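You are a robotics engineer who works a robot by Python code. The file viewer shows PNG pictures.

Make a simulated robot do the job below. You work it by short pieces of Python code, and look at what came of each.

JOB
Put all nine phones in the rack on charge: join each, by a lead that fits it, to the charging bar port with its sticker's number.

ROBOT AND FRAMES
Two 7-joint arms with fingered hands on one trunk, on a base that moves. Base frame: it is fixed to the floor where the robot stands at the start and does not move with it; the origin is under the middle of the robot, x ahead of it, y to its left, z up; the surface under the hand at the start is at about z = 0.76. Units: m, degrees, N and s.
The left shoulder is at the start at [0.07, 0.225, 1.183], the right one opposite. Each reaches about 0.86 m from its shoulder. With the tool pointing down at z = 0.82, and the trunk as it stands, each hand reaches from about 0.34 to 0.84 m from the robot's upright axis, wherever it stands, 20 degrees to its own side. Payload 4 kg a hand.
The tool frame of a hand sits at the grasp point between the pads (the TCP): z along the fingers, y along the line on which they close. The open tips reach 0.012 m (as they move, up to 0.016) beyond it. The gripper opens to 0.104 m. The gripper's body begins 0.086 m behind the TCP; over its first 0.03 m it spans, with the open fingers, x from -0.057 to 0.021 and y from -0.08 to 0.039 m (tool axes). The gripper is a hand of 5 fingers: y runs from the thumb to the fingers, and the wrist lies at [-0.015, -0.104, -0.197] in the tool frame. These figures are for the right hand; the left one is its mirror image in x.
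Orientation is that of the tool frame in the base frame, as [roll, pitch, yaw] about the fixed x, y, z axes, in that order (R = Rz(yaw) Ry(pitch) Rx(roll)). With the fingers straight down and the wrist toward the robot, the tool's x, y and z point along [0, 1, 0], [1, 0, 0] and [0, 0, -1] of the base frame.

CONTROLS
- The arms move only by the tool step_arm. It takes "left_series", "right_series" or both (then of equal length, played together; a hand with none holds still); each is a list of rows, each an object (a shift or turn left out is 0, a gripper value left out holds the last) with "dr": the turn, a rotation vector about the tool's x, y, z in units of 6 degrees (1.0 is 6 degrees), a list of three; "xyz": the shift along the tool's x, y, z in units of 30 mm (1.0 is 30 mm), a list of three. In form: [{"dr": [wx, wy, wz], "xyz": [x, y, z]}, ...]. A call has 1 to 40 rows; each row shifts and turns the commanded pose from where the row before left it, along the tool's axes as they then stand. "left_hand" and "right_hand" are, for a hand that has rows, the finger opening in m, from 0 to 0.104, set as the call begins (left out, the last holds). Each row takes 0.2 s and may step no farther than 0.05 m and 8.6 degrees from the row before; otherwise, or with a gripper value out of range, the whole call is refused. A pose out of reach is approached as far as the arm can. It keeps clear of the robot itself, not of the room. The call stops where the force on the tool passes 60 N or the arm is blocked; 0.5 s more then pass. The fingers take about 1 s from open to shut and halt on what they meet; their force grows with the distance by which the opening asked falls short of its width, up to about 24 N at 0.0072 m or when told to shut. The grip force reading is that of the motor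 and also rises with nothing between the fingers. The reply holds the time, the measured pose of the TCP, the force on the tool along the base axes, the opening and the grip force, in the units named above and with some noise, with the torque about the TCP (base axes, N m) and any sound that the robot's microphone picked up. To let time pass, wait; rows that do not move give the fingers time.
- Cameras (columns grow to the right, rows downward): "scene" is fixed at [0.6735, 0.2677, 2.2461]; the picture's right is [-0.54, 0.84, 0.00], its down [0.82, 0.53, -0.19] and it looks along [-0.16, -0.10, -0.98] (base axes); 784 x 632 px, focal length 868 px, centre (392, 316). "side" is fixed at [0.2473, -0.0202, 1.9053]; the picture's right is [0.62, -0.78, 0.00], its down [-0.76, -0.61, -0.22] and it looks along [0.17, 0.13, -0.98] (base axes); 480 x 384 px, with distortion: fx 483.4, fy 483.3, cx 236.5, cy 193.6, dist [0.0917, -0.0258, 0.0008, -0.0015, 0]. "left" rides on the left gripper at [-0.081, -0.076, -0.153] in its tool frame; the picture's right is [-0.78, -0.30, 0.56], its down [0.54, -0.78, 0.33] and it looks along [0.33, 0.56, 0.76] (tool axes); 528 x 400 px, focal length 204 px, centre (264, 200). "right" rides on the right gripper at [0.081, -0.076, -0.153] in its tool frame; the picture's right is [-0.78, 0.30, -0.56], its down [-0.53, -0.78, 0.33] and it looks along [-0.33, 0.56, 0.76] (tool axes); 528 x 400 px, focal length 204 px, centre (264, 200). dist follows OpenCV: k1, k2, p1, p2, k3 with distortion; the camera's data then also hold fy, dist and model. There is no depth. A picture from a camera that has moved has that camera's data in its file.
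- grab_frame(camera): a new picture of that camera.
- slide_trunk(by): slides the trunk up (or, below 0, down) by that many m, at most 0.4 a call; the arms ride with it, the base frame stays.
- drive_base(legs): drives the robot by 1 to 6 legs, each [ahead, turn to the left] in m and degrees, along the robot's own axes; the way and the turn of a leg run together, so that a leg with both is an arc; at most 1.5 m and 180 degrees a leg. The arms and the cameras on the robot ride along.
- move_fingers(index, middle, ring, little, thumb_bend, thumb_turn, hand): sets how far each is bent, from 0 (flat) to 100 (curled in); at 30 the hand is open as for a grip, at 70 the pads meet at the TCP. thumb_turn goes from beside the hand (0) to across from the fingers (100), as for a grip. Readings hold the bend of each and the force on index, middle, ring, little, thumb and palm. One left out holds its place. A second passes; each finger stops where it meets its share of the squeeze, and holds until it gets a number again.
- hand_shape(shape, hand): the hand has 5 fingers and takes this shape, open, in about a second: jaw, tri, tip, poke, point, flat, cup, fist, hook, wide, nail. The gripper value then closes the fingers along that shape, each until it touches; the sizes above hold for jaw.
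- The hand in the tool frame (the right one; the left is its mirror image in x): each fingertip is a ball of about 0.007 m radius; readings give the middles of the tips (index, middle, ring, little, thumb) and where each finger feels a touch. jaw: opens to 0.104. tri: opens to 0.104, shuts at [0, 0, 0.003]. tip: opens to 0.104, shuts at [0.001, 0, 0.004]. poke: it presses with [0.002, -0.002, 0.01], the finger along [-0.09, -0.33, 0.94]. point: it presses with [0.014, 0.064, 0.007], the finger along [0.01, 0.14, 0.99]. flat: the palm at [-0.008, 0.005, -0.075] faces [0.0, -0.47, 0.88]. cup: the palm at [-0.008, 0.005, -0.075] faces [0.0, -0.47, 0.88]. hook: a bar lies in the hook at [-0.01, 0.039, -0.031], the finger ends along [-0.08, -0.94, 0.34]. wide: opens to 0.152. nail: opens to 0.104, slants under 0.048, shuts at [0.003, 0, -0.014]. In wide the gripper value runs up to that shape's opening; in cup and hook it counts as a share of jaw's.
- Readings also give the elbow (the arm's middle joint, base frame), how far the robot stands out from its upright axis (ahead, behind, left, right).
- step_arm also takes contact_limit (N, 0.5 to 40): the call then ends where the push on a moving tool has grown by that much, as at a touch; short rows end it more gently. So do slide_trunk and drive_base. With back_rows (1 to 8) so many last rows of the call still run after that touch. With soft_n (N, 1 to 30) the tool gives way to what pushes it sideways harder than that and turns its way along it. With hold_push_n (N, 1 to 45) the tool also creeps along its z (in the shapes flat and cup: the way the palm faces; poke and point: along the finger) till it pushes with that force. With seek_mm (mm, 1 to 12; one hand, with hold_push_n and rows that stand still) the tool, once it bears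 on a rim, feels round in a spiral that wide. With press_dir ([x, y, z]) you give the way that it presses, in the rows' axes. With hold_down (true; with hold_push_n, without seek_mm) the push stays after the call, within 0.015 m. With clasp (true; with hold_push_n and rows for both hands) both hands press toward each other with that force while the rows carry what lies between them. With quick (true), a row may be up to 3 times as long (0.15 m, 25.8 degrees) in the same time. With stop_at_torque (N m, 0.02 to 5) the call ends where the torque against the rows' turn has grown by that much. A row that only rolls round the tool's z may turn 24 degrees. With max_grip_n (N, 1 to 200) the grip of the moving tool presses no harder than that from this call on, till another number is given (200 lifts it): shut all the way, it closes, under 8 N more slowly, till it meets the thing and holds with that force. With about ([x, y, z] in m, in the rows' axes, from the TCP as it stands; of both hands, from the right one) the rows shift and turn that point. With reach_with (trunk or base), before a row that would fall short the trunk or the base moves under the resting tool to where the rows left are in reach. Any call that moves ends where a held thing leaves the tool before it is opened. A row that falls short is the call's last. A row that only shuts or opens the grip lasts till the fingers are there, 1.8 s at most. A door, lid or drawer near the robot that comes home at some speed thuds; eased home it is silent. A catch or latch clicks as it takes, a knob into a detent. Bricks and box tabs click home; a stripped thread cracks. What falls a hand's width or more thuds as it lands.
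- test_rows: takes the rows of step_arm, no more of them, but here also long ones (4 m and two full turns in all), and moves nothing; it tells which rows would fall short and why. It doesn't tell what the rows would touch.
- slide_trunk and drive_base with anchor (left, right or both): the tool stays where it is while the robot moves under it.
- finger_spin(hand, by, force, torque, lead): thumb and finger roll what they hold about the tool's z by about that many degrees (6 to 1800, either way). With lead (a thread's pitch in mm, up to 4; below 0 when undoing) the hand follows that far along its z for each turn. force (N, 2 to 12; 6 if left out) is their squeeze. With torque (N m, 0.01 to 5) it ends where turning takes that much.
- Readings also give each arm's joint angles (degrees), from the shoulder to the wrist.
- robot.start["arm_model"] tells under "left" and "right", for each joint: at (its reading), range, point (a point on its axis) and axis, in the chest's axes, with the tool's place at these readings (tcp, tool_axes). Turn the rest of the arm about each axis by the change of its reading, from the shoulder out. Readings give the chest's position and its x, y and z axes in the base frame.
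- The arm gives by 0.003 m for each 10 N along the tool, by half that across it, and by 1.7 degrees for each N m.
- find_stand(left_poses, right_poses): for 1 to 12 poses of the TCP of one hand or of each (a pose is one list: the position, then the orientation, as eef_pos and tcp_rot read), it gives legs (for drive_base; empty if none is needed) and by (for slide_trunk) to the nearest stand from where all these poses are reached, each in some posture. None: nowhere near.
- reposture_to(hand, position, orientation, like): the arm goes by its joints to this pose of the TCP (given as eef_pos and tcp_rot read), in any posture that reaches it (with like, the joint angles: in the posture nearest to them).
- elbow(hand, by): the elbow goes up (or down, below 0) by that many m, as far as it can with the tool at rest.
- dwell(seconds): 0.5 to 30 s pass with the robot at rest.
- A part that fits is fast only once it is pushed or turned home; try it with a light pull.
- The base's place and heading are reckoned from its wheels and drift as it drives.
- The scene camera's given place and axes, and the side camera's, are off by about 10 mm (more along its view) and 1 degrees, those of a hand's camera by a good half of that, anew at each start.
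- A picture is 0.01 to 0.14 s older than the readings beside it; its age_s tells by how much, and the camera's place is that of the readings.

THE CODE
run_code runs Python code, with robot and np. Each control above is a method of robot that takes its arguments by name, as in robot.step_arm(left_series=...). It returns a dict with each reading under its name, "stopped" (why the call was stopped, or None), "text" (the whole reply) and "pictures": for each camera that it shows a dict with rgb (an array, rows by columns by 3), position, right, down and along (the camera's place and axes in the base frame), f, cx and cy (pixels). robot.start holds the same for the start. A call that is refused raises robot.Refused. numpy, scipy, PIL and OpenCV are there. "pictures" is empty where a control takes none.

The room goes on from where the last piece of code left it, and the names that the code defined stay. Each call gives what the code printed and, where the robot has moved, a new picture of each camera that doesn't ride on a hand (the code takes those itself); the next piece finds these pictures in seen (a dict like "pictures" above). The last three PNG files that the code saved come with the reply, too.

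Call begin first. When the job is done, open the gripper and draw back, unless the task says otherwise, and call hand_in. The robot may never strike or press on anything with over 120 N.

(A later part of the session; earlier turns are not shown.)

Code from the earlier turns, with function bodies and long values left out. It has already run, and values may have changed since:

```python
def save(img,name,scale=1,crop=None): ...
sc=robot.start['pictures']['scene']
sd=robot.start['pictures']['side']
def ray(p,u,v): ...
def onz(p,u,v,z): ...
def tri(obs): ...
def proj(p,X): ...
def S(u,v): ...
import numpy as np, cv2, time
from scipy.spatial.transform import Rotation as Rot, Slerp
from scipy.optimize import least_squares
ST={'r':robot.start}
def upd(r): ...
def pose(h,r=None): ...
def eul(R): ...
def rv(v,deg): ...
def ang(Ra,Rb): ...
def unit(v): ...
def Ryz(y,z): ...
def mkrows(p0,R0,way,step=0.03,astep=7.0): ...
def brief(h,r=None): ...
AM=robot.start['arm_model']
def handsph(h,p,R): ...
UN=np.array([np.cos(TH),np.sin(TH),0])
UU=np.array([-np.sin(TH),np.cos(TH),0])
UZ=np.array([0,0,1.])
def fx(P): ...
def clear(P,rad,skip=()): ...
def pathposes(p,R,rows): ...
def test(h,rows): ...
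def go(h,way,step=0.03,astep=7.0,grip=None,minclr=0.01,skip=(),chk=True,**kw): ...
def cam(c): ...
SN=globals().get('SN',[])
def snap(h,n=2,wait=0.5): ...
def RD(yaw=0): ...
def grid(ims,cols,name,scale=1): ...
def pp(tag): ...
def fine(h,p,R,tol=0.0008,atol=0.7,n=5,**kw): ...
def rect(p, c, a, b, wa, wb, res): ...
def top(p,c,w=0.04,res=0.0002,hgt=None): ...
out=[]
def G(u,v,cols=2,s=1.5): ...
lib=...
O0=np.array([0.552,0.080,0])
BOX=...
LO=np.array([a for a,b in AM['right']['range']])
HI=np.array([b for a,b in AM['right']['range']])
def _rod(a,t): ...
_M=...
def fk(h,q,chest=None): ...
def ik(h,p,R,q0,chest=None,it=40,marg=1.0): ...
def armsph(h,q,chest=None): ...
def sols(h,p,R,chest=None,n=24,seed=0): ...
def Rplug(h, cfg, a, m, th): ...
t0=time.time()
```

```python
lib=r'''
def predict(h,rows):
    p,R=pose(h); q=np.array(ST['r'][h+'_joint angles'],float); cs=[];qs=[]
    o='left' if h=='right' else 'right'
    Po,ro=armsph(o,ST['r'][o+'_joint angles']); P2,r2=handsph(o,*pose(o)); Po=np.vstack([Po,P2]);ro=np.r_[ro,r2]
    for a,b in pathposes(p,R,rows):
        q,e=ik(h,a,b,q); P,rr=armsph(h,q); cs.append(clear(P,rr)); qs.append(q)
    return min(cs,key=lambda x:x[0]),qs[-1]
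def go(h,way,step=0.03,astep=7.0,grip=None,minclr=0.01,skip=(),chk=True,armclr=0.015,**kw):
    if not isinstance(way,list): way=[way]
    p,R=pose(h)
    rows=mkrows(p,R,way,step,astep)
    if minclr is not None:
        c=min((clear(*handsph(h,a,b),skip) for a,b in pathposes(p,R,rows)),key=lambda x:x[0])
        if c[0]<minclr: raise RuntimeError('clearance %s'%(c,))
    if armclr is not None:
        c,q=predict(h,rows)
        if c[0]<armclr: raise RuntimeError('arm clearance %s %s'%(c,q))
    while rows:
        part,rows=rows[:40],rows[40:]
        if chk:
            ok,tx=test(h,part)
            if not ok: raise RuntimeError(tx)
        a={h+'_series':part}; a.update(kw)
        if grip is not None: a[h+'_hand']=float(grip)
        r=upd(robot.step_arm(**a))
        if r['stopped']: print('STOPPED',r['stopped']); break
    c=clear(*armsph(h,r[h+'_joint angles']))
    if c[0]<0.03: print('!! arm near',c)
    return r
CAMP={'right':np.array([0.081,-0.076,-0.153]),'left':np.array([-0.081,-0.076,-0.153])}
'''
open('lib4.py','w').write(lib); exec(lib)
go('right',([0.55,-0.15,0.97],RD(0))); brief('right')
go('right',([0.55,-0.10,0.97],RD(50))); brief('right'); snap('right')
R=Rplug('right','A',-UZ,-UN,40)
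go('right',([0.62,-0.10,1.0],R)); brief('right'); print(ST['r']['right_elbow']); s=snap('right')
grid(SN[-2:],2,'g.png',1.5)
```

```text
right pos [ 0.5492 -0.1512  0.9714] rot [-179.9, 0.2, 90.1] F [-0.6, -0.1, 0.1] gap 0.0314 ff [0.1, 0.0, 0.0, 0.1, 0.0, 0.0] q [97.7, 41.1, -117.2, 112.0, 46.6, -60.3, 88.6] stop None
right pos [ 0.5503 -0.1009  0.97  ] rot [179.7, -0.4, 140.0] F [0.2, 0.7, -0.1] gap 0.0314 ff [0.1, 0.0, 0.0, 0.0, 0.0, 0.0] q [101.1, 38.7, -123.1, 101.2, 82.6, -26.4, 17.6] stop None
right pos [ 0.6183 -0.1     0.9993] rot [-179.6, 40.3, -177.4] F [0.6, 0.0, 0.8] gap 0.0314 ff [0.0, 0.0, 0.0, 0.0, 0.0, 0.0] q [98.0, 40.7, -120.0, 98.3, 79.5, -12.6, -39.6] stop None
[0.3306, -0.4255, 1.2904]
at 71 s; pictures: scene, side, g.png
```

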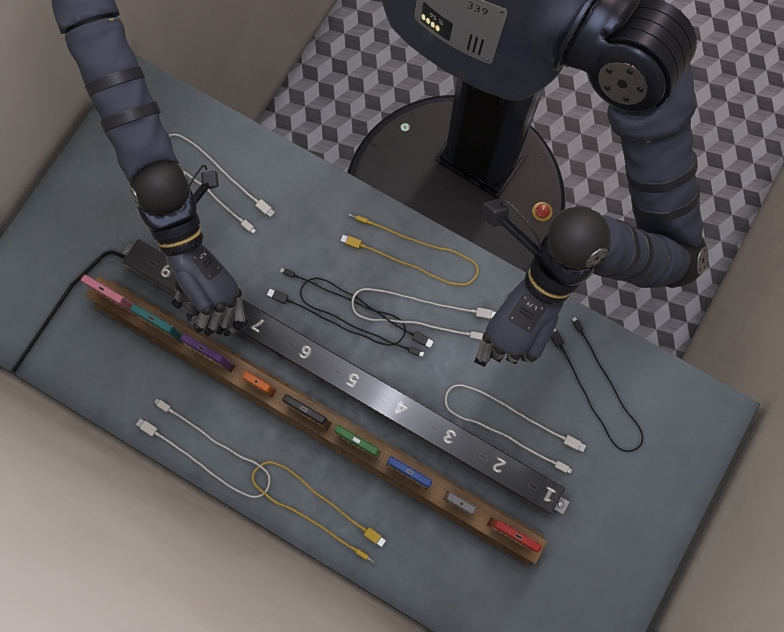

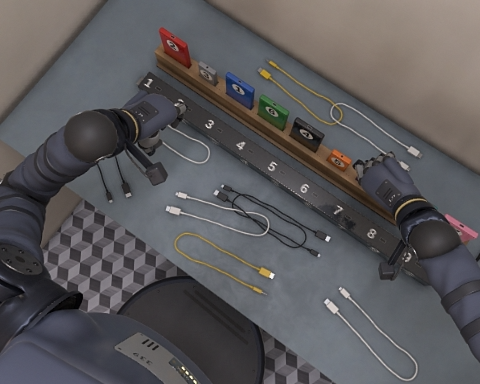

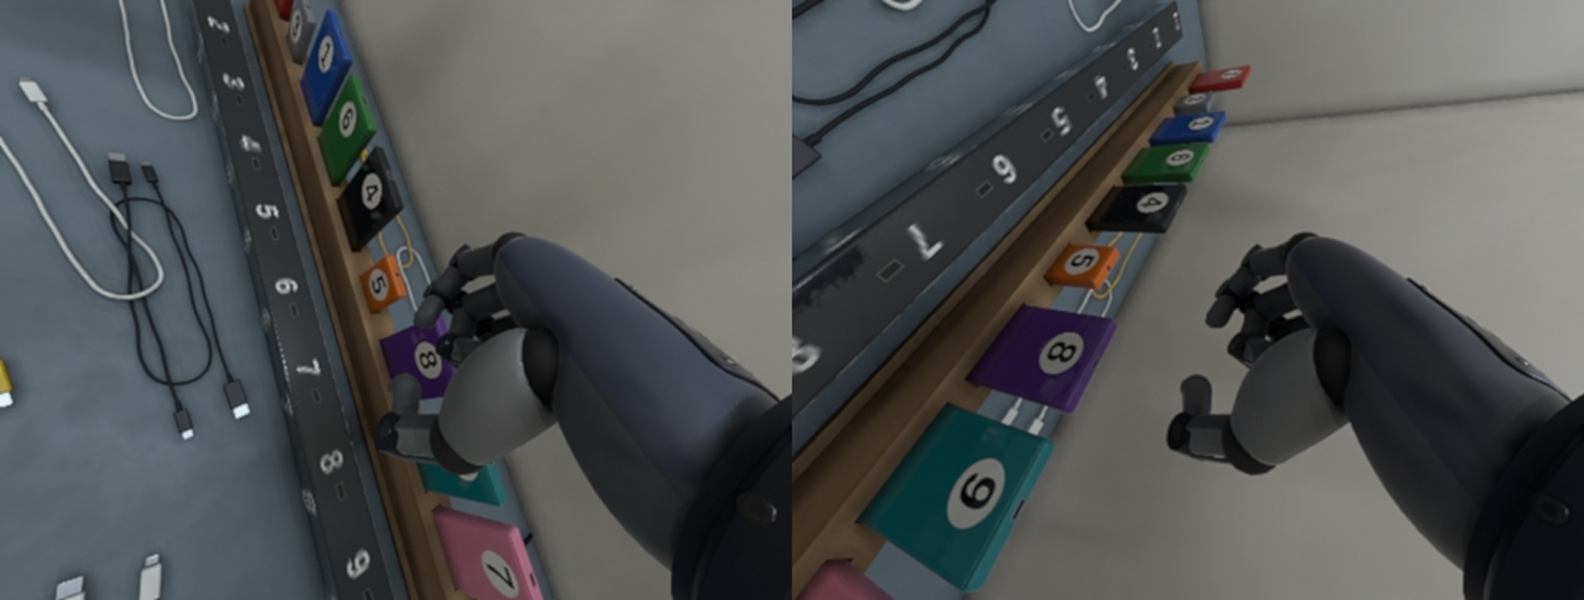

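```python
r=upd(robot.elbow(hand='right',by=-0.25)); brief('right'); print(r['right_elbow'])
R=Rplug('right','A',-UZ,-UN,38)
ids=[]
for yy in (-0.29,-0.197,-0.104,-0.01,0.081):
    c=O0+UU*(yy-0.08-0.015)+UN*0.05+UZ*1.015
    go('right',(c-R@CAMP['right'],R)); s=snap('right',3); ids.append(s['id']); print(ST['r']['right_eef_pos'],ST['r']['right_elbow'])
grid([SN[i] for i in ids],3,'g.png',1.0)
print(ids)
```

```text
right pos [ 0.6179 -0.0997  0.9993] rot [-179.9, 39.9, -177.5] F [-0.6, 0.4, 0.1] gap 0.0314 ff [0.0, 0.0, 0.0, 0.1, 0.0, 0.0] q [38.1, 27.1, -32.1, 98.3, 58.0, -64.9, -70.1] stop None
[0.2677, -0.3652, 1.0415]
[0.7759, -0.219, 0.9463] [0.3611, -0.3096, 1.1348]
[0.7665, -0.1263, 0.9445] [0.3561, -0.2801, 1.1051]
[0.7664, -0.0345, 0.9431] [0.3619, -0.2274, 1.111]
[0.7614, 0.0644, 0.9426] [0.3737, -0.1711, 1.1411]
Traceback (most recent call last):
  File "code12", line 7, in <module>
    go('right',(c-R@CAMP['right'],R)); s=snap('right',3); ids.append(s['id']); print(ST['r']['right_eef_pos'],ST['r']['right_elbow'])
    ~~^^^^^^^^^^^^^^^^^^^^^^^^^^^^^^^
RuntimeError: right hand would fall short: row 2, 3 (row 2: the arm is stretched; short by 0.019 m and 0.0 degrees; the last pose is in reach with the trunk moved by -0.1 m; with reach_with the robot looks for a place from which the rows are in reach)
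at 82 s; pictures: scene, side
```

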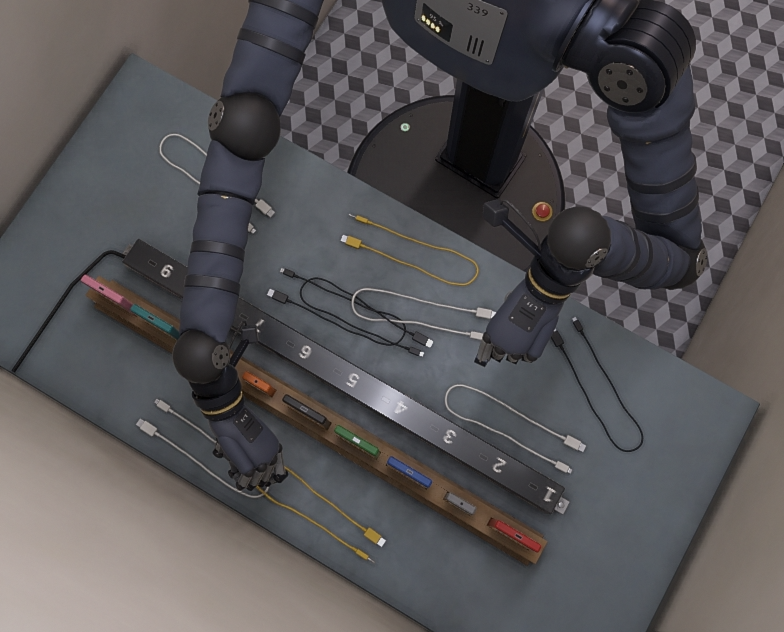

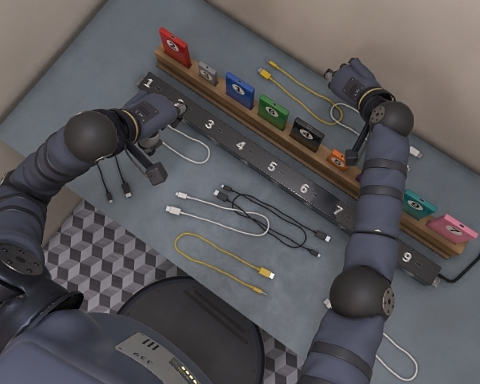

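```python
grid([SN[i] for i in ids],2,'g.png',1.5)
for p,R in [([0.62,0.06,0.97],Rplug('right','A',-UZ,-UN,55)),([0.54,0.08,0.89],Rplug('right','A',-UZ,-UN,50)),([0.54,-0.05,0.88],Rplug('right','A',-UZ,-UN,30)),
            ([0.54,-0.05,0.88],RD(60)),([0.52,-0.08,0.88],RD(20)),([0.52,-0.12,0.9],rv([0,1,0],20)@RD(0)),([0.52,-0.18,0.9],rv([1,0,0],-30)@RD(0)),([0.48,-0.22,0.95],RD(0))]:
    go('right',(p,R)); s=snap('right',2); print(s['id'],ST['r']['right_eef_pos'],ST['r']['right_elbow'])
```

```text
13 [0.6209, 0.0574, 0.9708] [0.2992, -0.3041, 1.0383]
14 [0.5411, 0.0786, 0.8897] [0.2466, -0.2955, 0.9932]
15 [0.5422, -0.0512, 0.8804] [0.2576, -0.3973, 1.0535]
16 [0.5385, -0.0483, 0.8786] [0.277, -0.3594, 1.039]
17 [0.5188, -0.0802, 0.8795] [0.2292, -0.3621, 1.0059]
18 [0.5196, -0.1208, 0.9014] [0.271, -0.3325, 1.0212]
19 [0.5209, -0.1797, 0.8991] [0.2615, -0.3605, 1.0274]
20 [0.478, -0.2196, 0.9489] [0.1784, -0.4574, 1.0569]
at 98 s; pictures: scene, side, g.png
```

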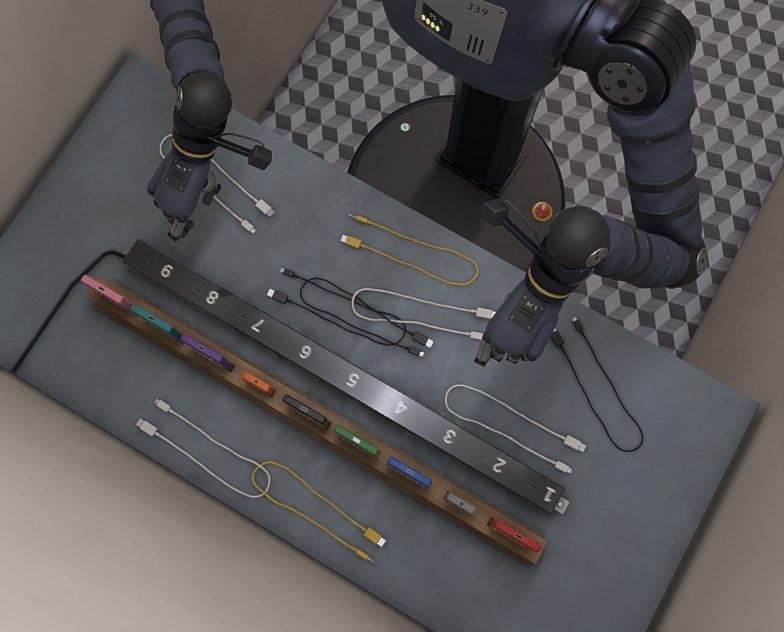

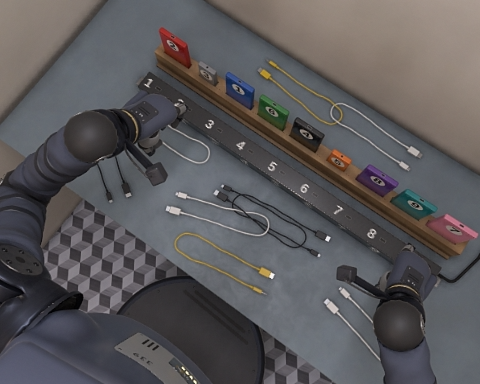

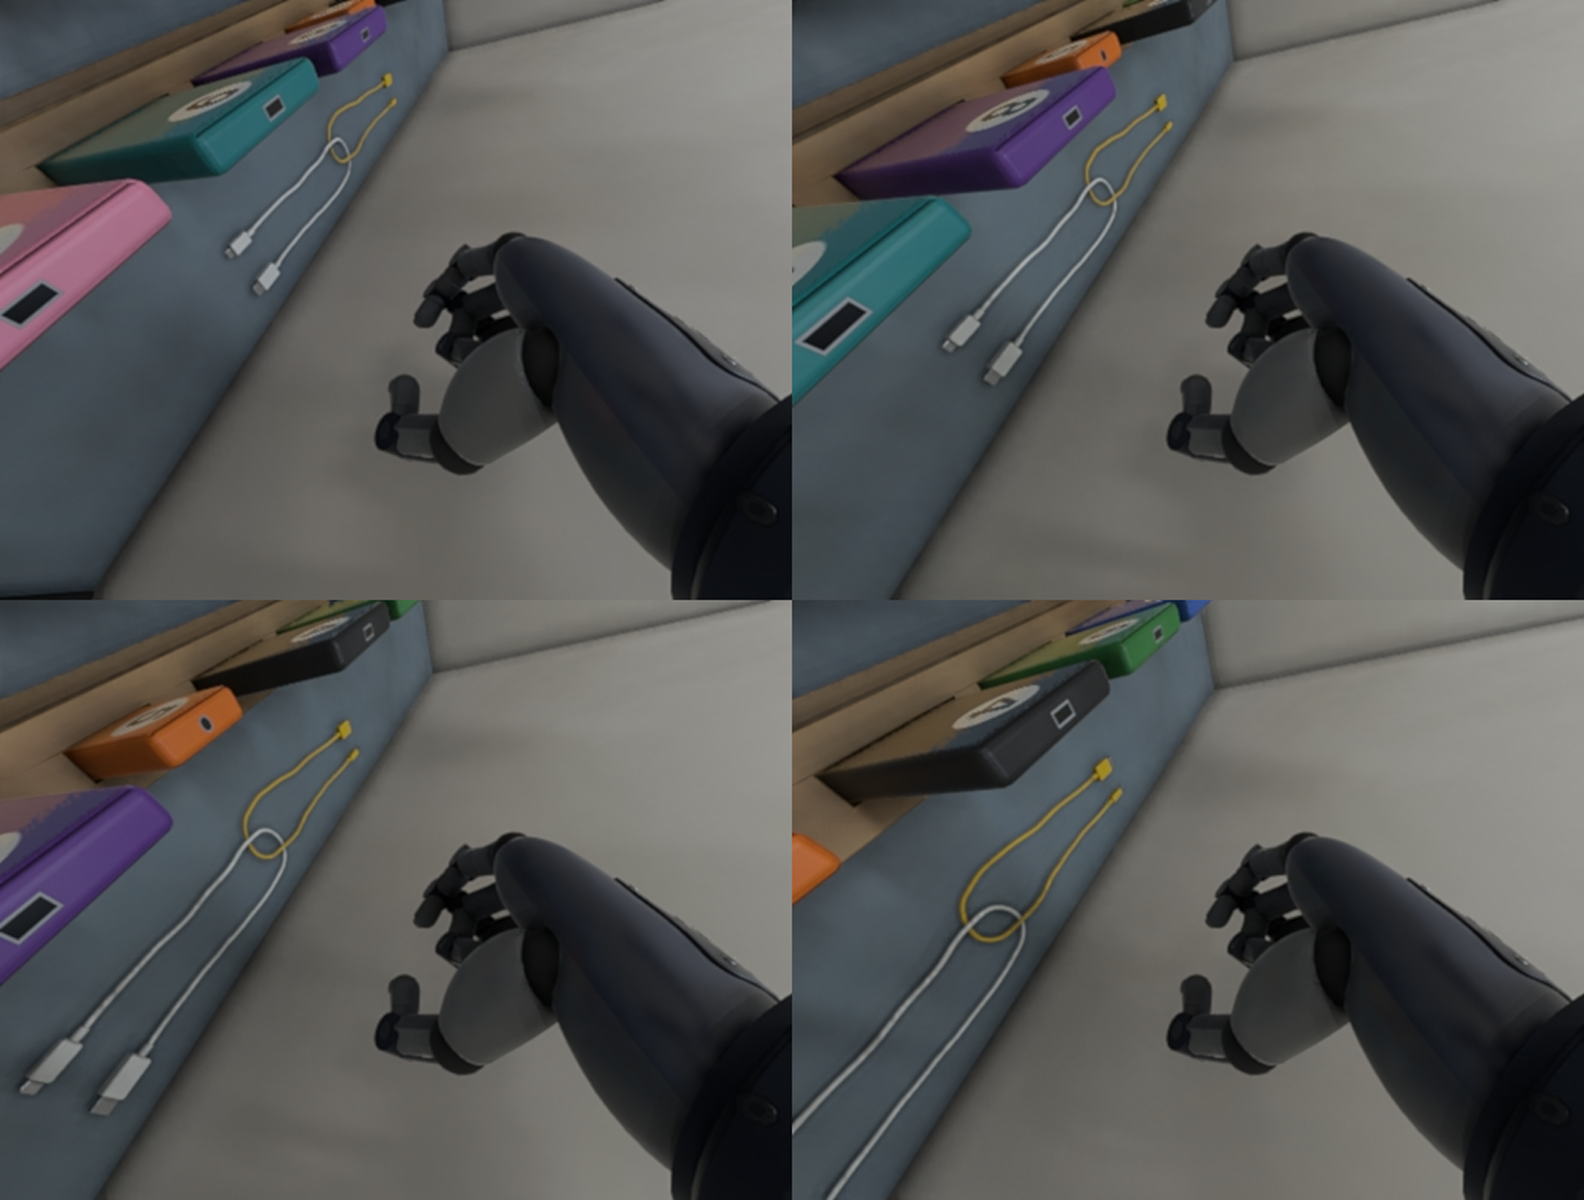

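```python
n0=len(SN)
RA=lambda th: Rplug('left','A',-UZ,-UN,th)
for p,R in [([0.55,0.30,0.97],RD(0)),([0.55,0.42,0.96],RD(0)),([0.52,0.36,0.95],RD(45)),([0.52,0.36,0.89],rv([1,0,0],30)@RD(0)),([0.50,0.34,0.9],rv([0,1,0],20)@RD(0)),([0.50,0.28,0.88],RD(-20)),([0.52,0.25,0.88],RD(-60)),
    ([0.52,0.25,0.88],RA(30)),([0.53,0.10,0.89],RA(50)),([0.52,0.35,0.89],RA(50)),([0.60,0.35,1.0],RA(40))]:
    go('left',(p,R)); s=snap('left',2); print(s['id'],ST['r']['left_eef_pos'],ST['r']['left_elbow'])
R=RA(38); ids=[]
for yy in (0.456,0.362,0.268,0.175,0.081):
    c=O0+UU*(yy-0.08+0.025)+UN*0.05+UZ*1.02
    go('left',(c-R@CAMP['left'],R)); s=snap('left',3); ids.append(s['id']); print(s['id'],ST['r']['left_eef_pos'],ST['r']['left_elbow'])
go('left',[([0.62,0.2,1.0],RA(40)),([0.5,0.36,0.97],RD(-30))]); snap('left')
grid([SN[i] for i in ids]+[SN[n0+1]],3,'g.png',1.0)
```

```text
21 [0.5483, 0.2992, 0.9694] [0.1904, 0.4175, 1.0237]
22 [0.5522, 0.4208, 0.9599] [0.1544, 0.4631, 1.0486]
23 [0.5204, 0.3618, 0.9494] [0.1766, 0.3928, 0.9987]
24 [0.5197, 0.3601, 0.8913] [0.1572, 0.4401, 1.0249]
25 [0.4992, 0.3385, 0.9002] [0.1833, 0.4424, 1.0395]
26 [0.4984, 0.2808, 0.8786] [0.1225, 0.4445, 1.0202]
27 [0.5227, 0.2481, 0.8784] [0.189, 0.442, 1.0423]
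28 [0.5181, 0.2518, 0.8814] [0.1395, 0.4682, 1.0502]
29 [0.5297, 0.1018, 0.894] [0.1344, 0.3805, 0.9758]
30 [0.5244, 0.3473, 0.8864] [0.0814, 0.5087, 1.0923]
31 [0.5988, 0.3517, 1.0017] [0.176, 0.5021, 1.1227]
Traceback (most recent call last):
  File "code14", line 10, in <module>
    go('left',(c-R@CAMP['left'],R)); s=snap('left',3); ids.append(s['id']); print(s['id'],ST['r']['left_eef_pos'],ST['r']['left_elbow'])
    ~~^^^^^^^^^^^^^^^^^^^^^^^^^^^^^
RuntimeError: left hand would fall short: row 6 (row 6: the arm is stretched; short by 0.008 m and 0.0 degrees; the last pose is in reach with the trunk moved by -0.05 m; with reach_with the robot looks for a place from which the rows are in reach)
at 121 s; pictures: scene, side
```

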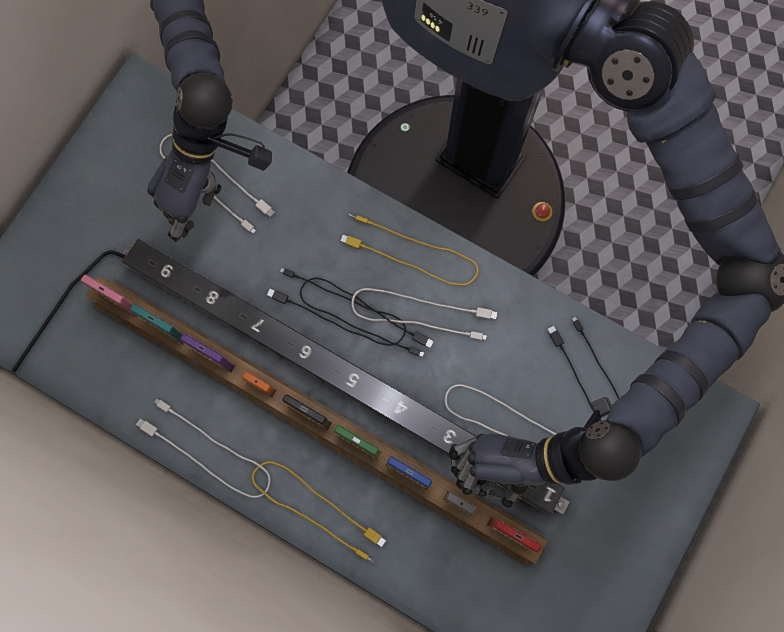

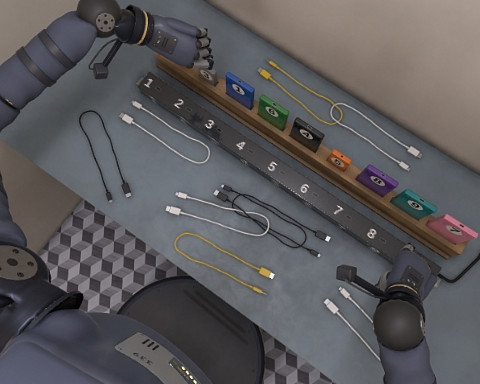

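```python
R=RA(38); ids=[]
for yy in (0.456,0.362,0.268,0.175,0.081):
    c=O0+UU*(yy-0.08+0.025)+UN*0.03+UZ*1.025
    go('left',(c-R@CAMP['left'],R)); s=snap('left',3); ids.append(s['id']); print(s['id'],ST['r']['left_eef_pos'],ST['r']['left_elbow'])
go('left',[([0.62,0.2,1.0],RA(40)),([0.5,0.36,0.97],RD(-30))]); snap('left')
grid([SN[i] for i in ids]+[SN[22]],3,'g.png',1.0)
```

```text
32 [0.7242, 0.4144, 0.9545] [0.3171, 0.4089, 1.1446]
33 [0.7309, 0.3196, 0.954] [0.307, 0.4012, 1.1152]
34 [0.7328, 0.2227, 0.9557] [0.312, 0.3772, 1.0971]
35 [0.7382, 0.1336, 0.953] [0.3335, 0.3383, 1.0976]
36 [0.7412, 0.0356, 0.9548] [0.3501, 0.2776, 1.0987]
at 135 s; pictures: scene, side, g.png
```

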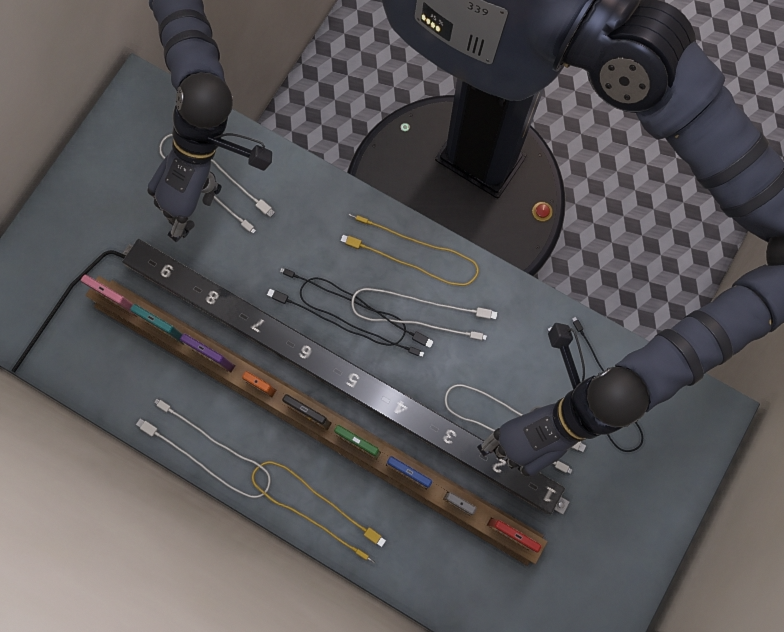

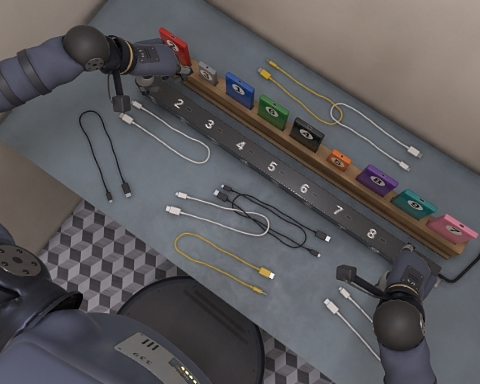

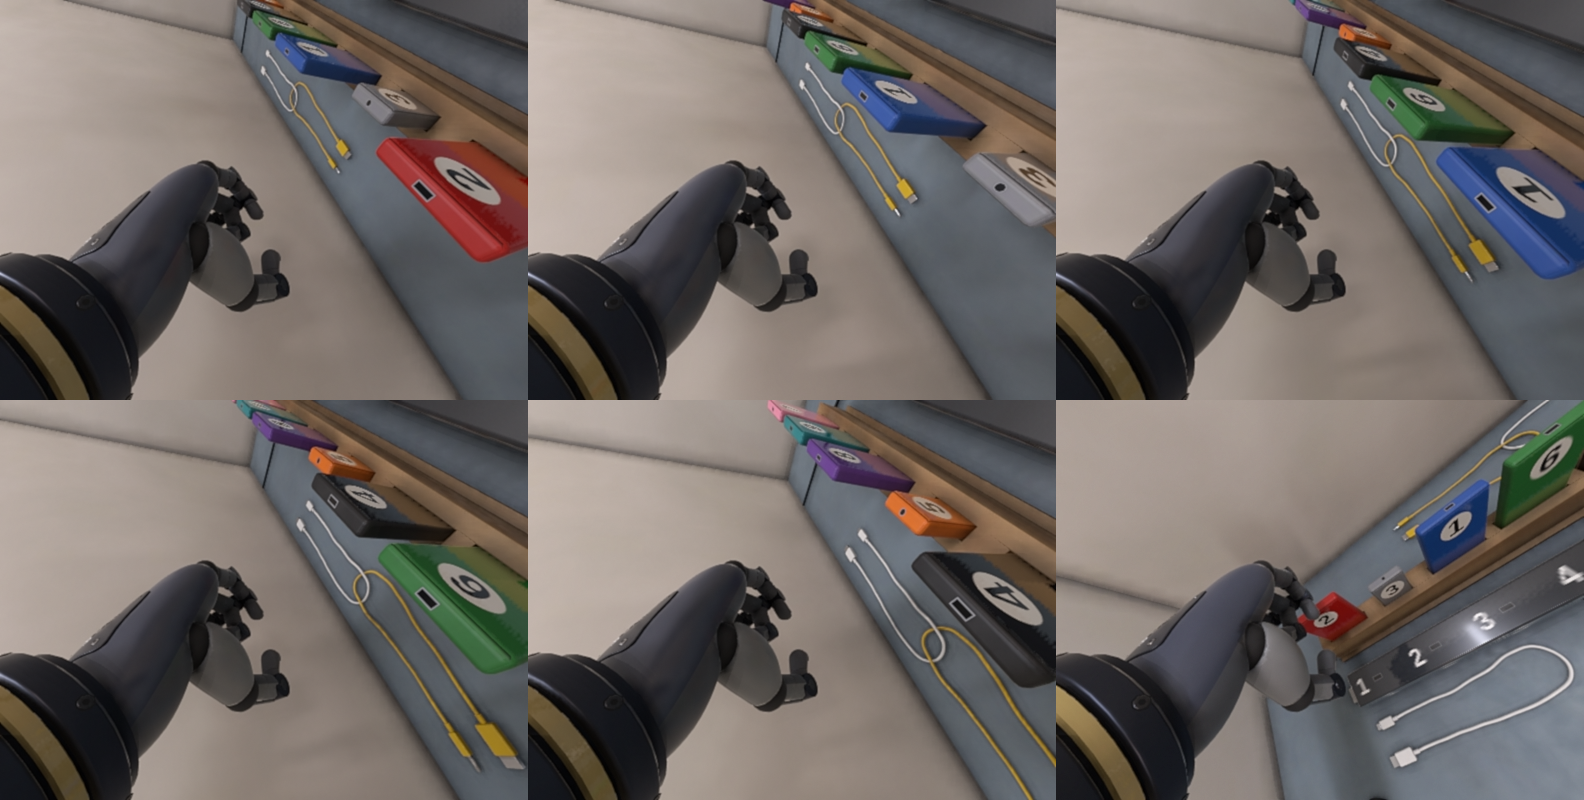

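```python
lib=r'''
CAL=globals().get('CAL',{k:np.zeros(7) for k in ('left','right','scene','side')})
def cor(p,cal=None):
    c=CAL[p['h']] if cal is None else cal
    M=np.stack([p['right'],p['down'],p['along']],1); U,_,Vt=np.linalg.svd(M); M=U@Vt
    q=dict(p); q['position']=p['position']+M@c[:3]; M=M@Rot.from_rotvec(c[3:6]).as_matrix()
    q['right'],q['down'],q['along']=M.T; q['f']=p['f']*(1+c[6])
    if 'fy' in p: q['fy']=p['fy']*(1+c[6])
    return q
_m=np.zeros((400,528),np.uint8); cv2.fillPoly(_m,[np.array([(243,300),(250,245),(270,205),(295,160),(345,148),(420,180),(528,260),(528,400),(440,400),(370,295),(310,322)])],1)
HMASK={'right':_m,'left':_m[:,::-1]}
def fcam(c,n=4):
    ps=[cam(c) for i in range(n)]; p=dict(ps[0]); p['rgb']=np.mean([q['rgb'].astype(np.float32) for q in ps],0).round().astype(np.uint8); p['h']=c; return p
'''
open('lib5.py','w').write(lib); exec(lib)
S0=fcam('scene',6); D0=fcam('side',6)
S00=dict(sc,h='scene'); D00=dict(sd,h='side')
PH=['red','gray','blue','green','black','orange','purple','teal','pink']
F={}
for k in range(9):
    u=(4-k)*0.0935
    F['p%d'%(k+1)]=dict(X=O0+UU*u+UZ*0.806,a=-UU,b=-UN,w=0.024,hh=0.016)
    F['d%d'%(k+1)]=dict(X=O0+UU*(u+0.028)+UZ*0.806,a=-UU,b=-UN,w=0.028,hh=0.032)
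    zt=0.889 if PH[k] in('gray','orange') else 0.927
    F['t'+PH[k]]=dict(X=O0+UU*(u+0.003)+UN*0.085+UZ*zt,a=-UU,b=-UN,w=0.02,hh=0.010)
    F['s'+PH[k]]=dict(X=O0+UU*(u+0.003)+UN*0.079+UZ*(zt-0.027),a=-UU,b=-UZ,w=0.04,hh=0.04)
def vis(p,f,m=0.5):
    X=f['X']; n=np.cross(f['b'],f['a']); d=p['position']-X; dist=np.linalg.norm(d); cs=n@d/dist
    C=np.array([X+i*f['a']*f['w']*m+j*f['b']*f['hh']*m for i in(-1,0,1) for j in(-1,0,1)])
    if ((C-p['position'])@p['along']).min()<0.03 or cs<0.25: return 0
    uv=proj(p,C); H,W=p['rgb'].shape[:2]
    if uv.min()<2 or uv[:,0].max()>W-3 or uv[:,1].max()>H-3: return 0
    if p['h'] in HMASK and HMASK[p['h']][uv[:,1].astype(int),uv[:,0].astype(int)].any(): return 0
    J=np.stack([proj(p,X+f['a']*1e-3)-proj(p,X),proj(p,X+f['b']*1e-3)-proj(p,X)],1)
    return np.linalg.svd(J)[1][1]
ims=[]
for pre in 'pdts':
  for k in range(9):
    n=pre+(str(k+1) if pre in 'pd' else PH[k]); f=F[n]
    v=[vis(cor(s),f,0.7) for s in SN]; i=int(np.argmax(v)); f['ref']=i
    im=rect(cor(SN[i]),f['X'],f['a'],f['b'],0.06,0.06,0.0004).copy(); cv2.putText(im,'%s %d'%(n,i),(2,12),0,0.4,(255,255,0)); cv2.drawMarker(im,(75,75),(0,255,0),0,6); ims.append(im)
grid(ims,9,'g.png',1.15)
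```

```text
at 135 s; pictures: g.png
```

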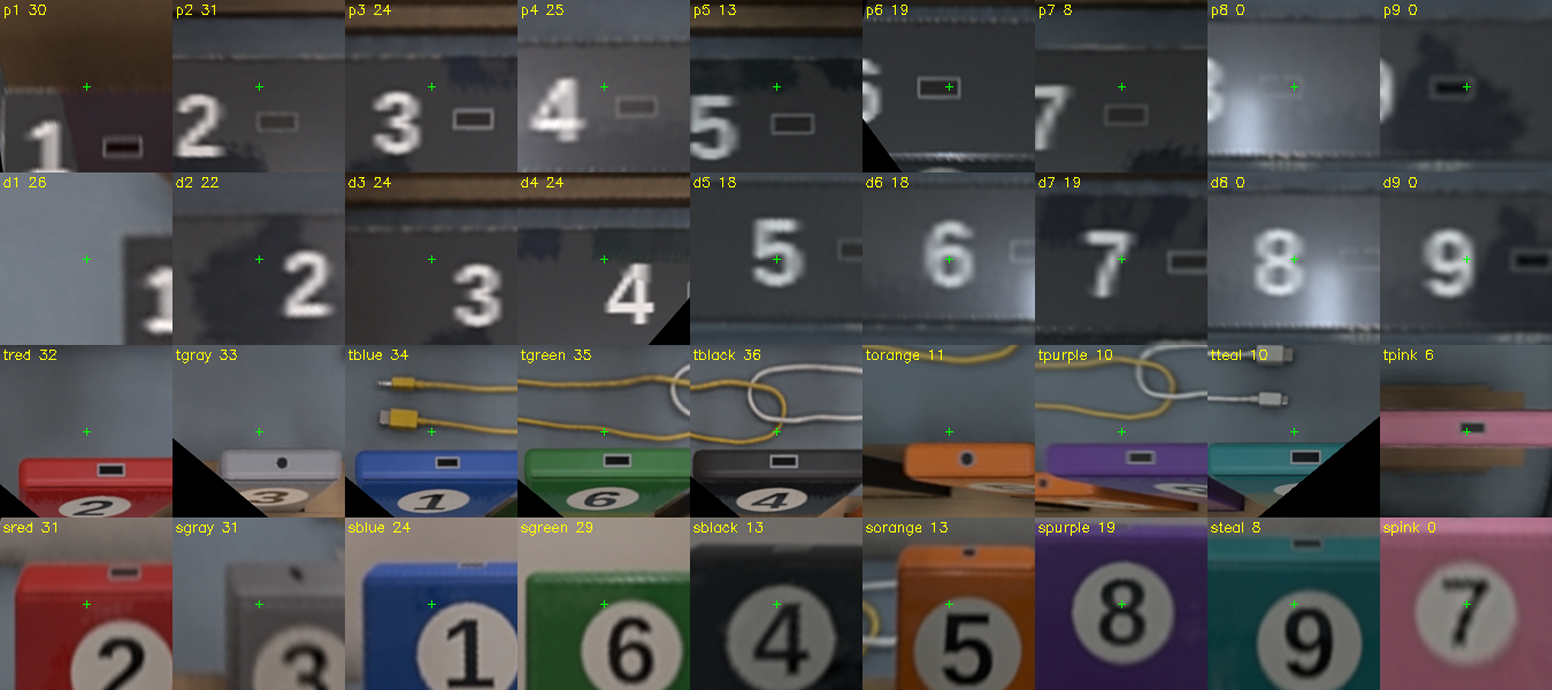

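```python
clk={'p':[(122,147),(277,122),(473,119),(636,107),(792,124),(939,87),(1125,115),(1280,86),(1451,87)],
     'd':[(160,300),(307,284),(477,295),(630,293),(778,252),(948,255),(1108,263),(1279,262),(1449,263)],
     't':[(111,470),(282,463),(447,462),(617,460),(783,461),(966,459),(1140,457),(1305,457),(1472,428)],
     's':[(122,672),(303,678),(468,652),(632,651),(781,640),(967,651),(1123,613),(1309,643),(1466,614)]}
RES=0.0004
def gray(im): return cv2.cvtColor(im,cv2.COLOR_RGB2GRAY).astype(np.float32)
def peak(m):
    _,v,_,(x,y)=cv2.minMaxLoc(m); dx=dy=0
    if 0<x<m.shape[1]-1: dx=0.5*(m[y,x-1]-m[y,x+1])/(m[y,x-1]-2*m[y,x]+m[y,x+1]-1e-9)
    if 0<y<m.shape[0]-1: dy=0.5*(m[y-1,x]-m[y+1,x])/(m[y-1,x]-2*m[y,x]+m[y+1,x]-1e-9)
    return v,x+dx-(m.shape[1]-1)/2,y+dy-(m.shape[0]-1)/2
def match(p,f,T,srch,X=None):
    X=f['X'] if X is None else X
    h,w=T.shape; k=int(srch/RES)
    I=gray(rect(p,X,f['a'],f['b'],(w+2*k+.5)*RES,(h+2*k+.5)*RES,RES))
    v,dx,dy=peak(cv2.matchTemplate(I,T,cv2.TM_CCOEFF_NORMED))
    return v,X+f['a']*dx*RES+f['b']*dy*RES
def templ(f):
    p=cor(SN[f['ref']]); o,d=ray(p,*f['uv']); n=np.cross(f['a'],f['b']); X=o+d*((f['X']-o)@n)/(d@n)
    return gray(rect(p,X,f['a'],f['b'],f['w'],f['hh'],RES)),X
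for ri,pre in enumerate('pdts'):
  for k in range(9):
    n=pre+(str(k+1) if pre in 'pd' else PH[k]); f=F[n]; u,v=clk[pre][k]
    du=(u/1.15-150*k-74.5)*0.0004; dv=(v/1.15-150*ri-74.5)*0.0004
    f['uv']=proj(cor(SN[f['ref']]),f['X']+f['a']*du+f['b']*dv)
    if pre=='p': f['w'],f['hh']=0.021,0.013
    if pre=='t': f['w'],f['hh']=0.016,0.008
    if pre=='d': f['w'],f['hh']=0.024,0.03
    if pre in 'pt' and n!='p8':
        T,X=templ(f); v,X2=match(cor(SN[f['ref']]),f,T[::-1,::-1].copy(),0.003,X); f['uv']=proj(cor(SN[f['ref']]),(X+X2)/2)
VIEWS=SN+[S0,D0,S00,D00]
def observe(srch,thr,kinds):
    O=[]
    for n,f in F.items():
        if n[0] not in kinds: continue
        T,X0=templ(f)
        if n=='p8': T=templ(F['p6'])[0]
        for i,s in enumerate(VIEWS):
            p=cor(s); q=vis(p,f)
            if q<(0.28 if n[0] in 'ds' else 0.5): continue
            Tb=cv2.GaussianBlur(T,(0,0),max(0.3,0.5/q/0.4*0.8))
            v,X=match(p,f,Tb,srch)
            if v>thr: O.append((n,i,proj(p,X),v))
    return O
def BA(O,fs=1.0):
    names=sorted({o[0] for o in O}); cs=['left','right','scene','side']
    x0=np.r_[np.concatenate([CAL[c] for c in cs]),np.concatenate([F[n]['X'] for n in names])]
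    by={}
    for o in O: by.setdefault(o[1],[]).append(o)
    def res(x,pr=True):
        X=x[28:].reshape(-1,3); out=[]
        for i,os in by.items():
            p=cor(VIEWS[i],x[7*cs.index(VIEWS[i]['h']):][:7])
            out.append((np.atleast_2d(proj(p,X[[names.index(o[0]) for o in os]]))-np.array([o[2] for o in os])).ravel())
        if pr:
            out.append(x[:28]/np.tile([.03,.03,.03,.05,.05,.05,.002],4)); out.append((x[28:]-x0[28:])/0.1)
        return np.concatenate(out)
    s=least_squares(res,x0,loss='cauchy',f_scale=fs,x_scale=0.001,max_nfev=25)
    for k,c in enumerate(cs): CAL[c]=s.x[7*k:7*k+7]
    for k,n in enumerate(names): F[n]['X']=s.x[28+3*k:31+3*k]
    e=np.linalg.norm(res(s.x,False).reshape(-1,2),axis=1); print(len(O),'obs; median px',np.median(e),'90%',np.percentile(e,90))
    return [(o[0],o[1],x) for o,x in zip([o for os in by.values() for o in os],e)]
t0=time.time()
O=observe(0.03,0.72,'ds'); BA(O,2)
for k in range(9):
    F['p%d'%(k+1)]['X']=F['d%d'%(k+1)]['X']-UU*0.027
    F['t'+PH[k]]['X']=F['s'+PH[k]]['X']+UN*0.006+UZ*0.032
O=observe(0.008,0.75,'dspt'); BA(O,1)
O=observe(0.004,0.75,'dspt'); E=BA(O,0.5)
print(CAL,time.time()-t0)
for n,f in F.items(): print(n,f['X'],fx(f['X'])[0],sum(o[0]==n for o in O))
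```

```text
193 obs; median px 0.4101595900406643 90% 0.9343016203824983
320 obs; median px 0.38609478844556006 90% 1.003589276505513
327 obs; median px 0.3506738385248616 90% 1.0422085207891392
{'left': array([-0.0048, -0.002 , -0.0011, -0.0123, -0.0066,  0.0043,  0.0039]), 'right': array([-0.0034,  0.0017,  0.0081, -0.0033,  0.0036, -0.0149, -0.0002]), 'scene': array([-0.0051, -0.0062,  0.0231,  0.0152,  0.0001, -0.0078,  0.    ]), 'side': array([ 0.0036,  0.0019, -0.0013,  0.0012,  0.0019,  0.0018, -0.    ])} 30.712790489196777
p1 [0.53   0.4414 0.8014] [-0.0059  0.362   0.8014] 4
d1 [0.5278 0.4721 0.8007] [-0.0068  0.3928  0.8007] 7
tred [0.6141 0.4456 0.919 ] [0.0783 0.3625 0.919 ] 4
sred [0.6071 0.4453 0.8926] [0.0713 0.3625 0.8926] 3
p2 [0.5347 0.3493 0.8014] [-0.0053  0.2698  0.8014] 10
d2 [0.5318 0.3774 0.8011] [-0.0069  0.298   0.8011] 13
tgray [0.6191 0.354  0.8812] [0.0792 0.2707 0.8812] 8
sgray [0.6126 0.3541 0.8536] [0.0727 0.2712 0.8536] 4
p3 [0.5398 0.2573 0.8009] [-0.0043  0.1777  0.8009] 6
d3 [0.5369 0.2858 0.8012] [-0.0059  0.2063  0.8012] 16
tblue [0.6243 0.2627 0.9195] [0.0803 0.1793 0.9195] 7
sblue [0.617  0.2621 0.8926] [0.0731 0.179  0.8926] 10
p4 [0.5442 0.1661 0.802 ] [-0.004   0.0863  0.802 ] 8
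d4 [0.5421 0.1943 0.8014] [-0.0048  0.1146  0.8014] 20
tgreen [0.6281 0.1709 0.9207] [0.0801 0.0874 0.9207] 6
sgreen [0.622  0.1696 0.8917] [0.0739 0.0864 0.8917] 9
p5 [0.5491 0.0746 0.8016] [-0.0031 -0.0053  0.8016] 9
d5 [0.5468 0.1022 0.8012] [-0.0042  0.0224  0.8012] 22
tblack [0.6329 0.0793 0.9206] [ 0.0808 -0.0043  0.9206] 6
sblack [0.6271 0.0785 0.8913] [ 0.075  -0.0048  0.8913] 11
p6 [ 0.5539 -0.0172  0.8008] [-0.0024 -0.0972  0.8008] 11
d6 [0.5513 0.0118 0.8009] [-0.0038 -0.0681  0.8009] 18
torange [ 0.6386 -0.0128  0.8814] [ 0.0824 -0.0966  0.8814] 11
sorange [ 0.6325 -0.0129  0.8527] [ 0.0763 -0.0964  0.8527] 10
p7 [ 0.5586 -0.1088  0.802 ] [-0.0018 -0.189   0.802 ] 11
d7 [ 0.5572 -0.0809  0.8007] [-0.002  -0.161   0.8007] 14
tpurple [ 0.6433 -0.1046  0.9195] [ 0.083  -0.1885  0.9195] 7
spurple [ 0.6365 -0.1052  0.8919] [ 0.0762 -0.1888  0.8919] 6
p8 [ 0.5632 -0.2001  0.8025] [-0.0013 -0.2803  0.8025] 7
d8 [ 0.5607 -0.1724  0.8011] [-0.0026 -0.2525  0.8011] 12
tteal [ 0.648  -0.1962  0.9196] [ 0.0836 -0.2802  0.9196] 7
steal [ 0.6413 -0.1966  0.8923] [ 0.0769 -0.2803  0.8923] 5
p9 [ 0.5679 -0.2919  0.8015] [-0.0007 -0.3722  0.8015] 5
d9 [ 0.5653 -0.2634  0.8019] [-0.002  -0.3436  0.8019] 11
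tpink [ 0.6521 -0.2875  0.9198] [ 0.0837 -0.3716  0.9198] 7
spink [ 0.6463 -0.2886  0.8906] [ 0.0778 -0.3724  0.8906] 2
at 135 s; pictures: none, as the robot has not moved
```

```python
P=np.array([F['p%d'%(k+1)]['X'] for k in range(9)]); Tt=np.array([F['t'+n]['X'] for n in PH])
k=4-np.arange(9); c1=np.polyfit(k,P,1); c2=np.polyfit(k,Tt,1); print(c1,c2)
d=(c1[0]+c2[0])/2; TH=np.arctan2(-d[0],d[1]); print(np.degrees(TH),np.hypot(*d[:2]))
UN=np.array([np.cos(TH),np.sin(TH),0]); UU=np.array([-np.sin(TH),np.cos(TH),0]); O0=c1[1]*[1,1,0]
print(fx(P).T,fx(Tt).T)
ims=[]
for n in PH:
    f=F['t'+n]; v=[vis(cor(s),f,0.5) for s in SN]; i=int(np.argmax(v))
    im=top(cor(SN[i]),f['X'],0.02,0.0001,0.012).copy()
    g=im.astype(float).sum(2); row=g[52:68].mean(0); col=g[:,85:115].mean(1)
    def wid(a):
        c=len(a)//2; lo=a[c-8:c+8].mean(); out=[]
        for s in (a[c:],a[:c][::-1]):
            hi=s[:70].max(); out.append(np.argmax(s>(lo+hi)/2))
        return sum(out)/10
    print(n,i,round(v[i],2),wid(row),wid(col)); cv2.putText(im,n,(2,12),0,0.4,(255,255,0)); ims.append(im)
grid(ims,5,'g.png',1.5)
ims=[]
for i in (20,37):
    s=SN[i]; p=cor(s); tp,R=s['tcp']; im=cv2.resize(s['rgb'],None,fx=6,fy=6,interpolation=cv2.INTER_CUBIC)
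    for t in s['tips'][[0,4]]:
        X=tp+R@t; uv=proj(p,X); rr=0.007*p['f']/((X-p['position'])@p['along']); cv2.circle(im,tuple(((uv+.5)*6).astype(int)),int(rr*6),(0,255,0),1)
    ims.append(im[170*6:310*6,210*6:320*6])
grid(ims,2,'g2.png')
```

```text
[[-0.0047  0.0916 -0.0001]
 [ 0.549   0.0745  0.8016]] [[-0.0048  0.0917 -0.0013]
 [ 0.6334  0.079   0.9113]]
2.9748124663029514 0.09177532972701397
[[ 0.     -0.      0.0003 -0.0001  0.0001  0.0001  0.0001 -0.0001 -0.0002]
 [ 0.3674  0.2752  0.183   0.0917  0.0001 -0.0919 -0.1836 -0.275  -0.3669]
 [ 0.8014  0.8014  0.8009  0.802   0.8016  0.8008  0.802   0.8025  0.8015]] [[ 0.0843  0.0845  0.0849  0.0839  0.084   0.0849  0.0848  0.0848  0.0842]
 [ 0.3672  0.2754  0.184   0.0921  0.0004 -0.0919 -0.1838 -0.2755 -0.3669]
 [ 0.919   0.8812  0.9195  0.9207  0.9206  0.8814  0.9195  0.9196  0.9198]]
red 32 2.05 9.1 3.2
gray 33 1.83 3.8 3.8
blue 34 2.09 7.8 2.8
green 35 2.12 9.2 3.2
black 36 2.14 9.0 3.1
orange 11 1.33 3.9 3.6
purple 10 1.21 7.2 2.7
teal 6 1.63 1.8 3.5
pink 6 1.35 8.0 3.1
at 135 s; pictures: g.png, g2.png
```

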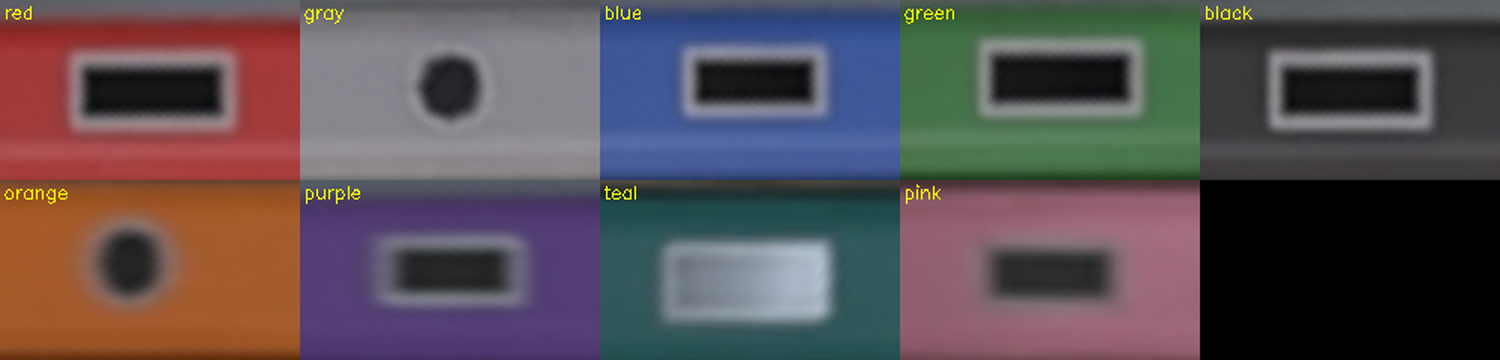

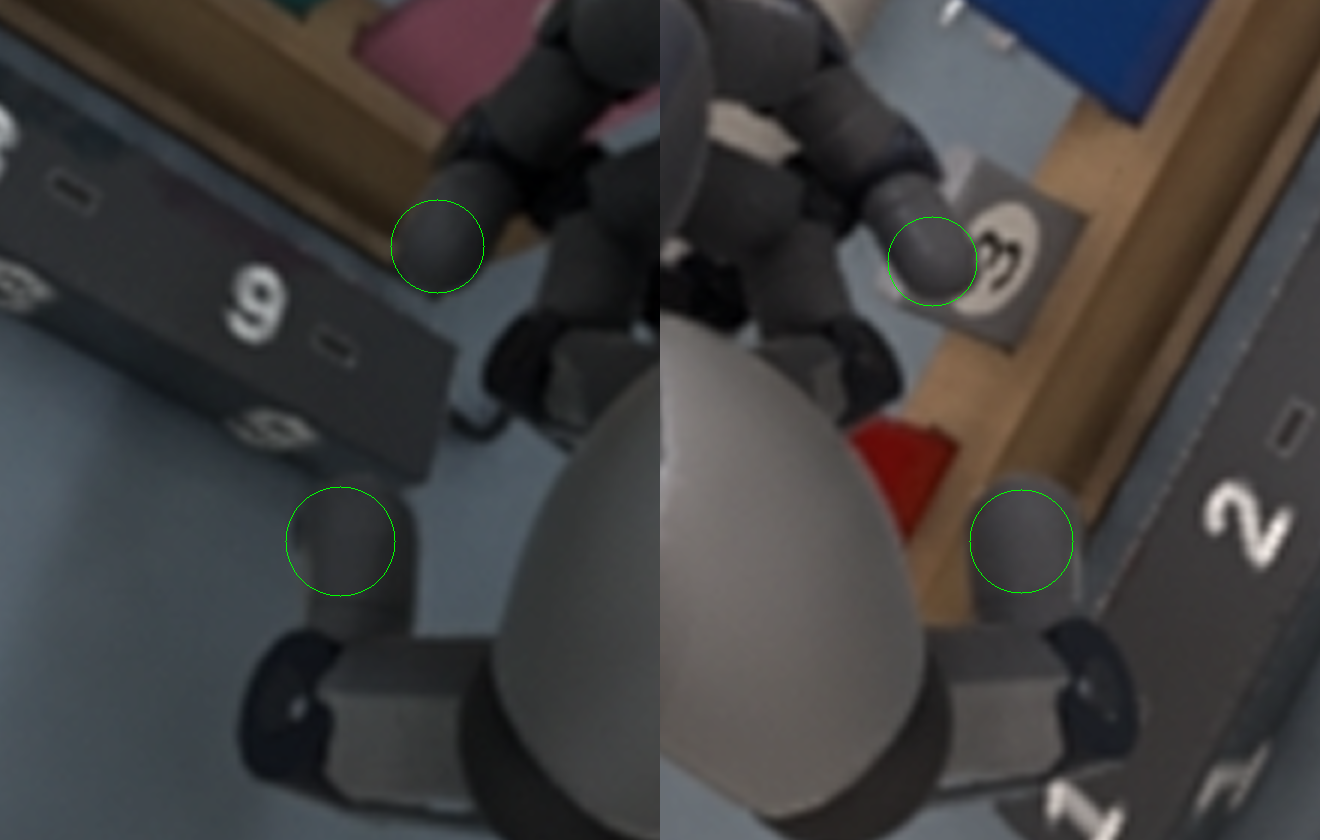

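```python
lib=r'''
PORT={k+1:O0+UU*(4-k)*0.091775+UZ*0.8016 for k in range(9)}
PHP={n:O0+UU*(4-k)*0.091775+UN*0.0845+UZ*(0.8813 if n in('gray','orange') else 0.9198) for k,n in enumerate(PH)}
BOX['bar']=([-0.022,-0.41,0.7],[0.022,0.41,0.802]); BOX['rack']=([0.058,-0.42,0.7],[0.112,0.42,0.83]); BOX['phones']=([0.078,-0.405,0.7],[0.091,0.405,0.921])
def ortho(p,c,w,res,hgt=None,tick=0.05,z=None):
    # top view, up = +x, left = +y, with base-frame grid labels
    hgt=hgt or w; im=rect(p,c,[0,-1,0],[-1,0,0],w,hgt,res).copy(); H,W=im.shape[:2]
    if tick:
        for y in np.arange(np.ceil((c[1]-w/2)/tick)*tick,c[1]+w/2,tick):
            u=int(round((W-1)/2-(y-c[1])/res)); cv2.line(im,(u,0),(u,6),(0,255,0)); cv2.putText(im,'%.0f'%(y*1000),(u-10,16),0,0.33,(255,255,0))
            for x in np.arange(np.ceil((c[0]-hgt/2)/tick)*tick,c[0]+hgt/2,tick):
                v=int(round((H-1)/2-(x-c[0])/res)); cv2.circle(im,(u,v),1,(0,255,0),-1)
        for x in np.arange(np.ceil((c[0]-hgt/2)/tick)*tick,c[0]+hgt/2,tick):
            v=int(round((H-1)/2-(x-c[0])/res)); cv2.line(im,(0,v),(6,v),(0,255,0)); cv2.putText(im,'%.0f'%(x*1000),(7,v+4),0,0.33,(255,255,0))
    return im
def tmap(name='map.png',c=(0.53,0.08),w=1.2,hgt=0.68,res=0.0009,cm='scene',z=0.765):
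    p=cor(fcam(cm,3)); save(ortho(p,np.array([c[0],c[1],z]),w,res,hgt),name); return p
'''
open('lib6.py','w').write(lib); exec(lib)
save(ortho(cor(S0),np.array([0.53,0.08,0.765]),1.2,0.0008,0.68),'map.png')
PL={}
for n,(u,v) in dict(wR_A=(520,277),wR_s=(470,316),yN_A=(728,352),yN_s=(755,298),b1_A=(545,490),b1_s=(570,433),b2_A=(905,598),b2_s=(890,630),wC_A=(1063,533),wC_s=(1040,588),wL_A=(1285,858),wL_s=(1258,917),bL_A=(1240,595),bL_s=(1295,562),wF_A=(218,820),wF_s=(257,765),yF_A=(785,1092),yF_s=(757,1135)).items():
    PL[n]=onz(cor(S0),*S(u,v),0.765)
ims=[]
for n,X in PL.items():
    f=dict(X=X,a=-UU,b=-UN,w=0.04,hh=0.03); v=[vis(cor(s),f,0.5) if s['position'][2]>0.96 else 0 for s in SN]; i=int(np.argmax(v))
    im=ortho(cor(SN[i]),X,0.06,0.00025,0.045,tick=0.01); cv2.putText(im,'%s %d'%(n,i),(60,170),0,0.5,(255,0,0)); ims.append(im)
grid(ims,6,'g.png')
```

```text
at 135 s; pictures: map.png, g.png
```

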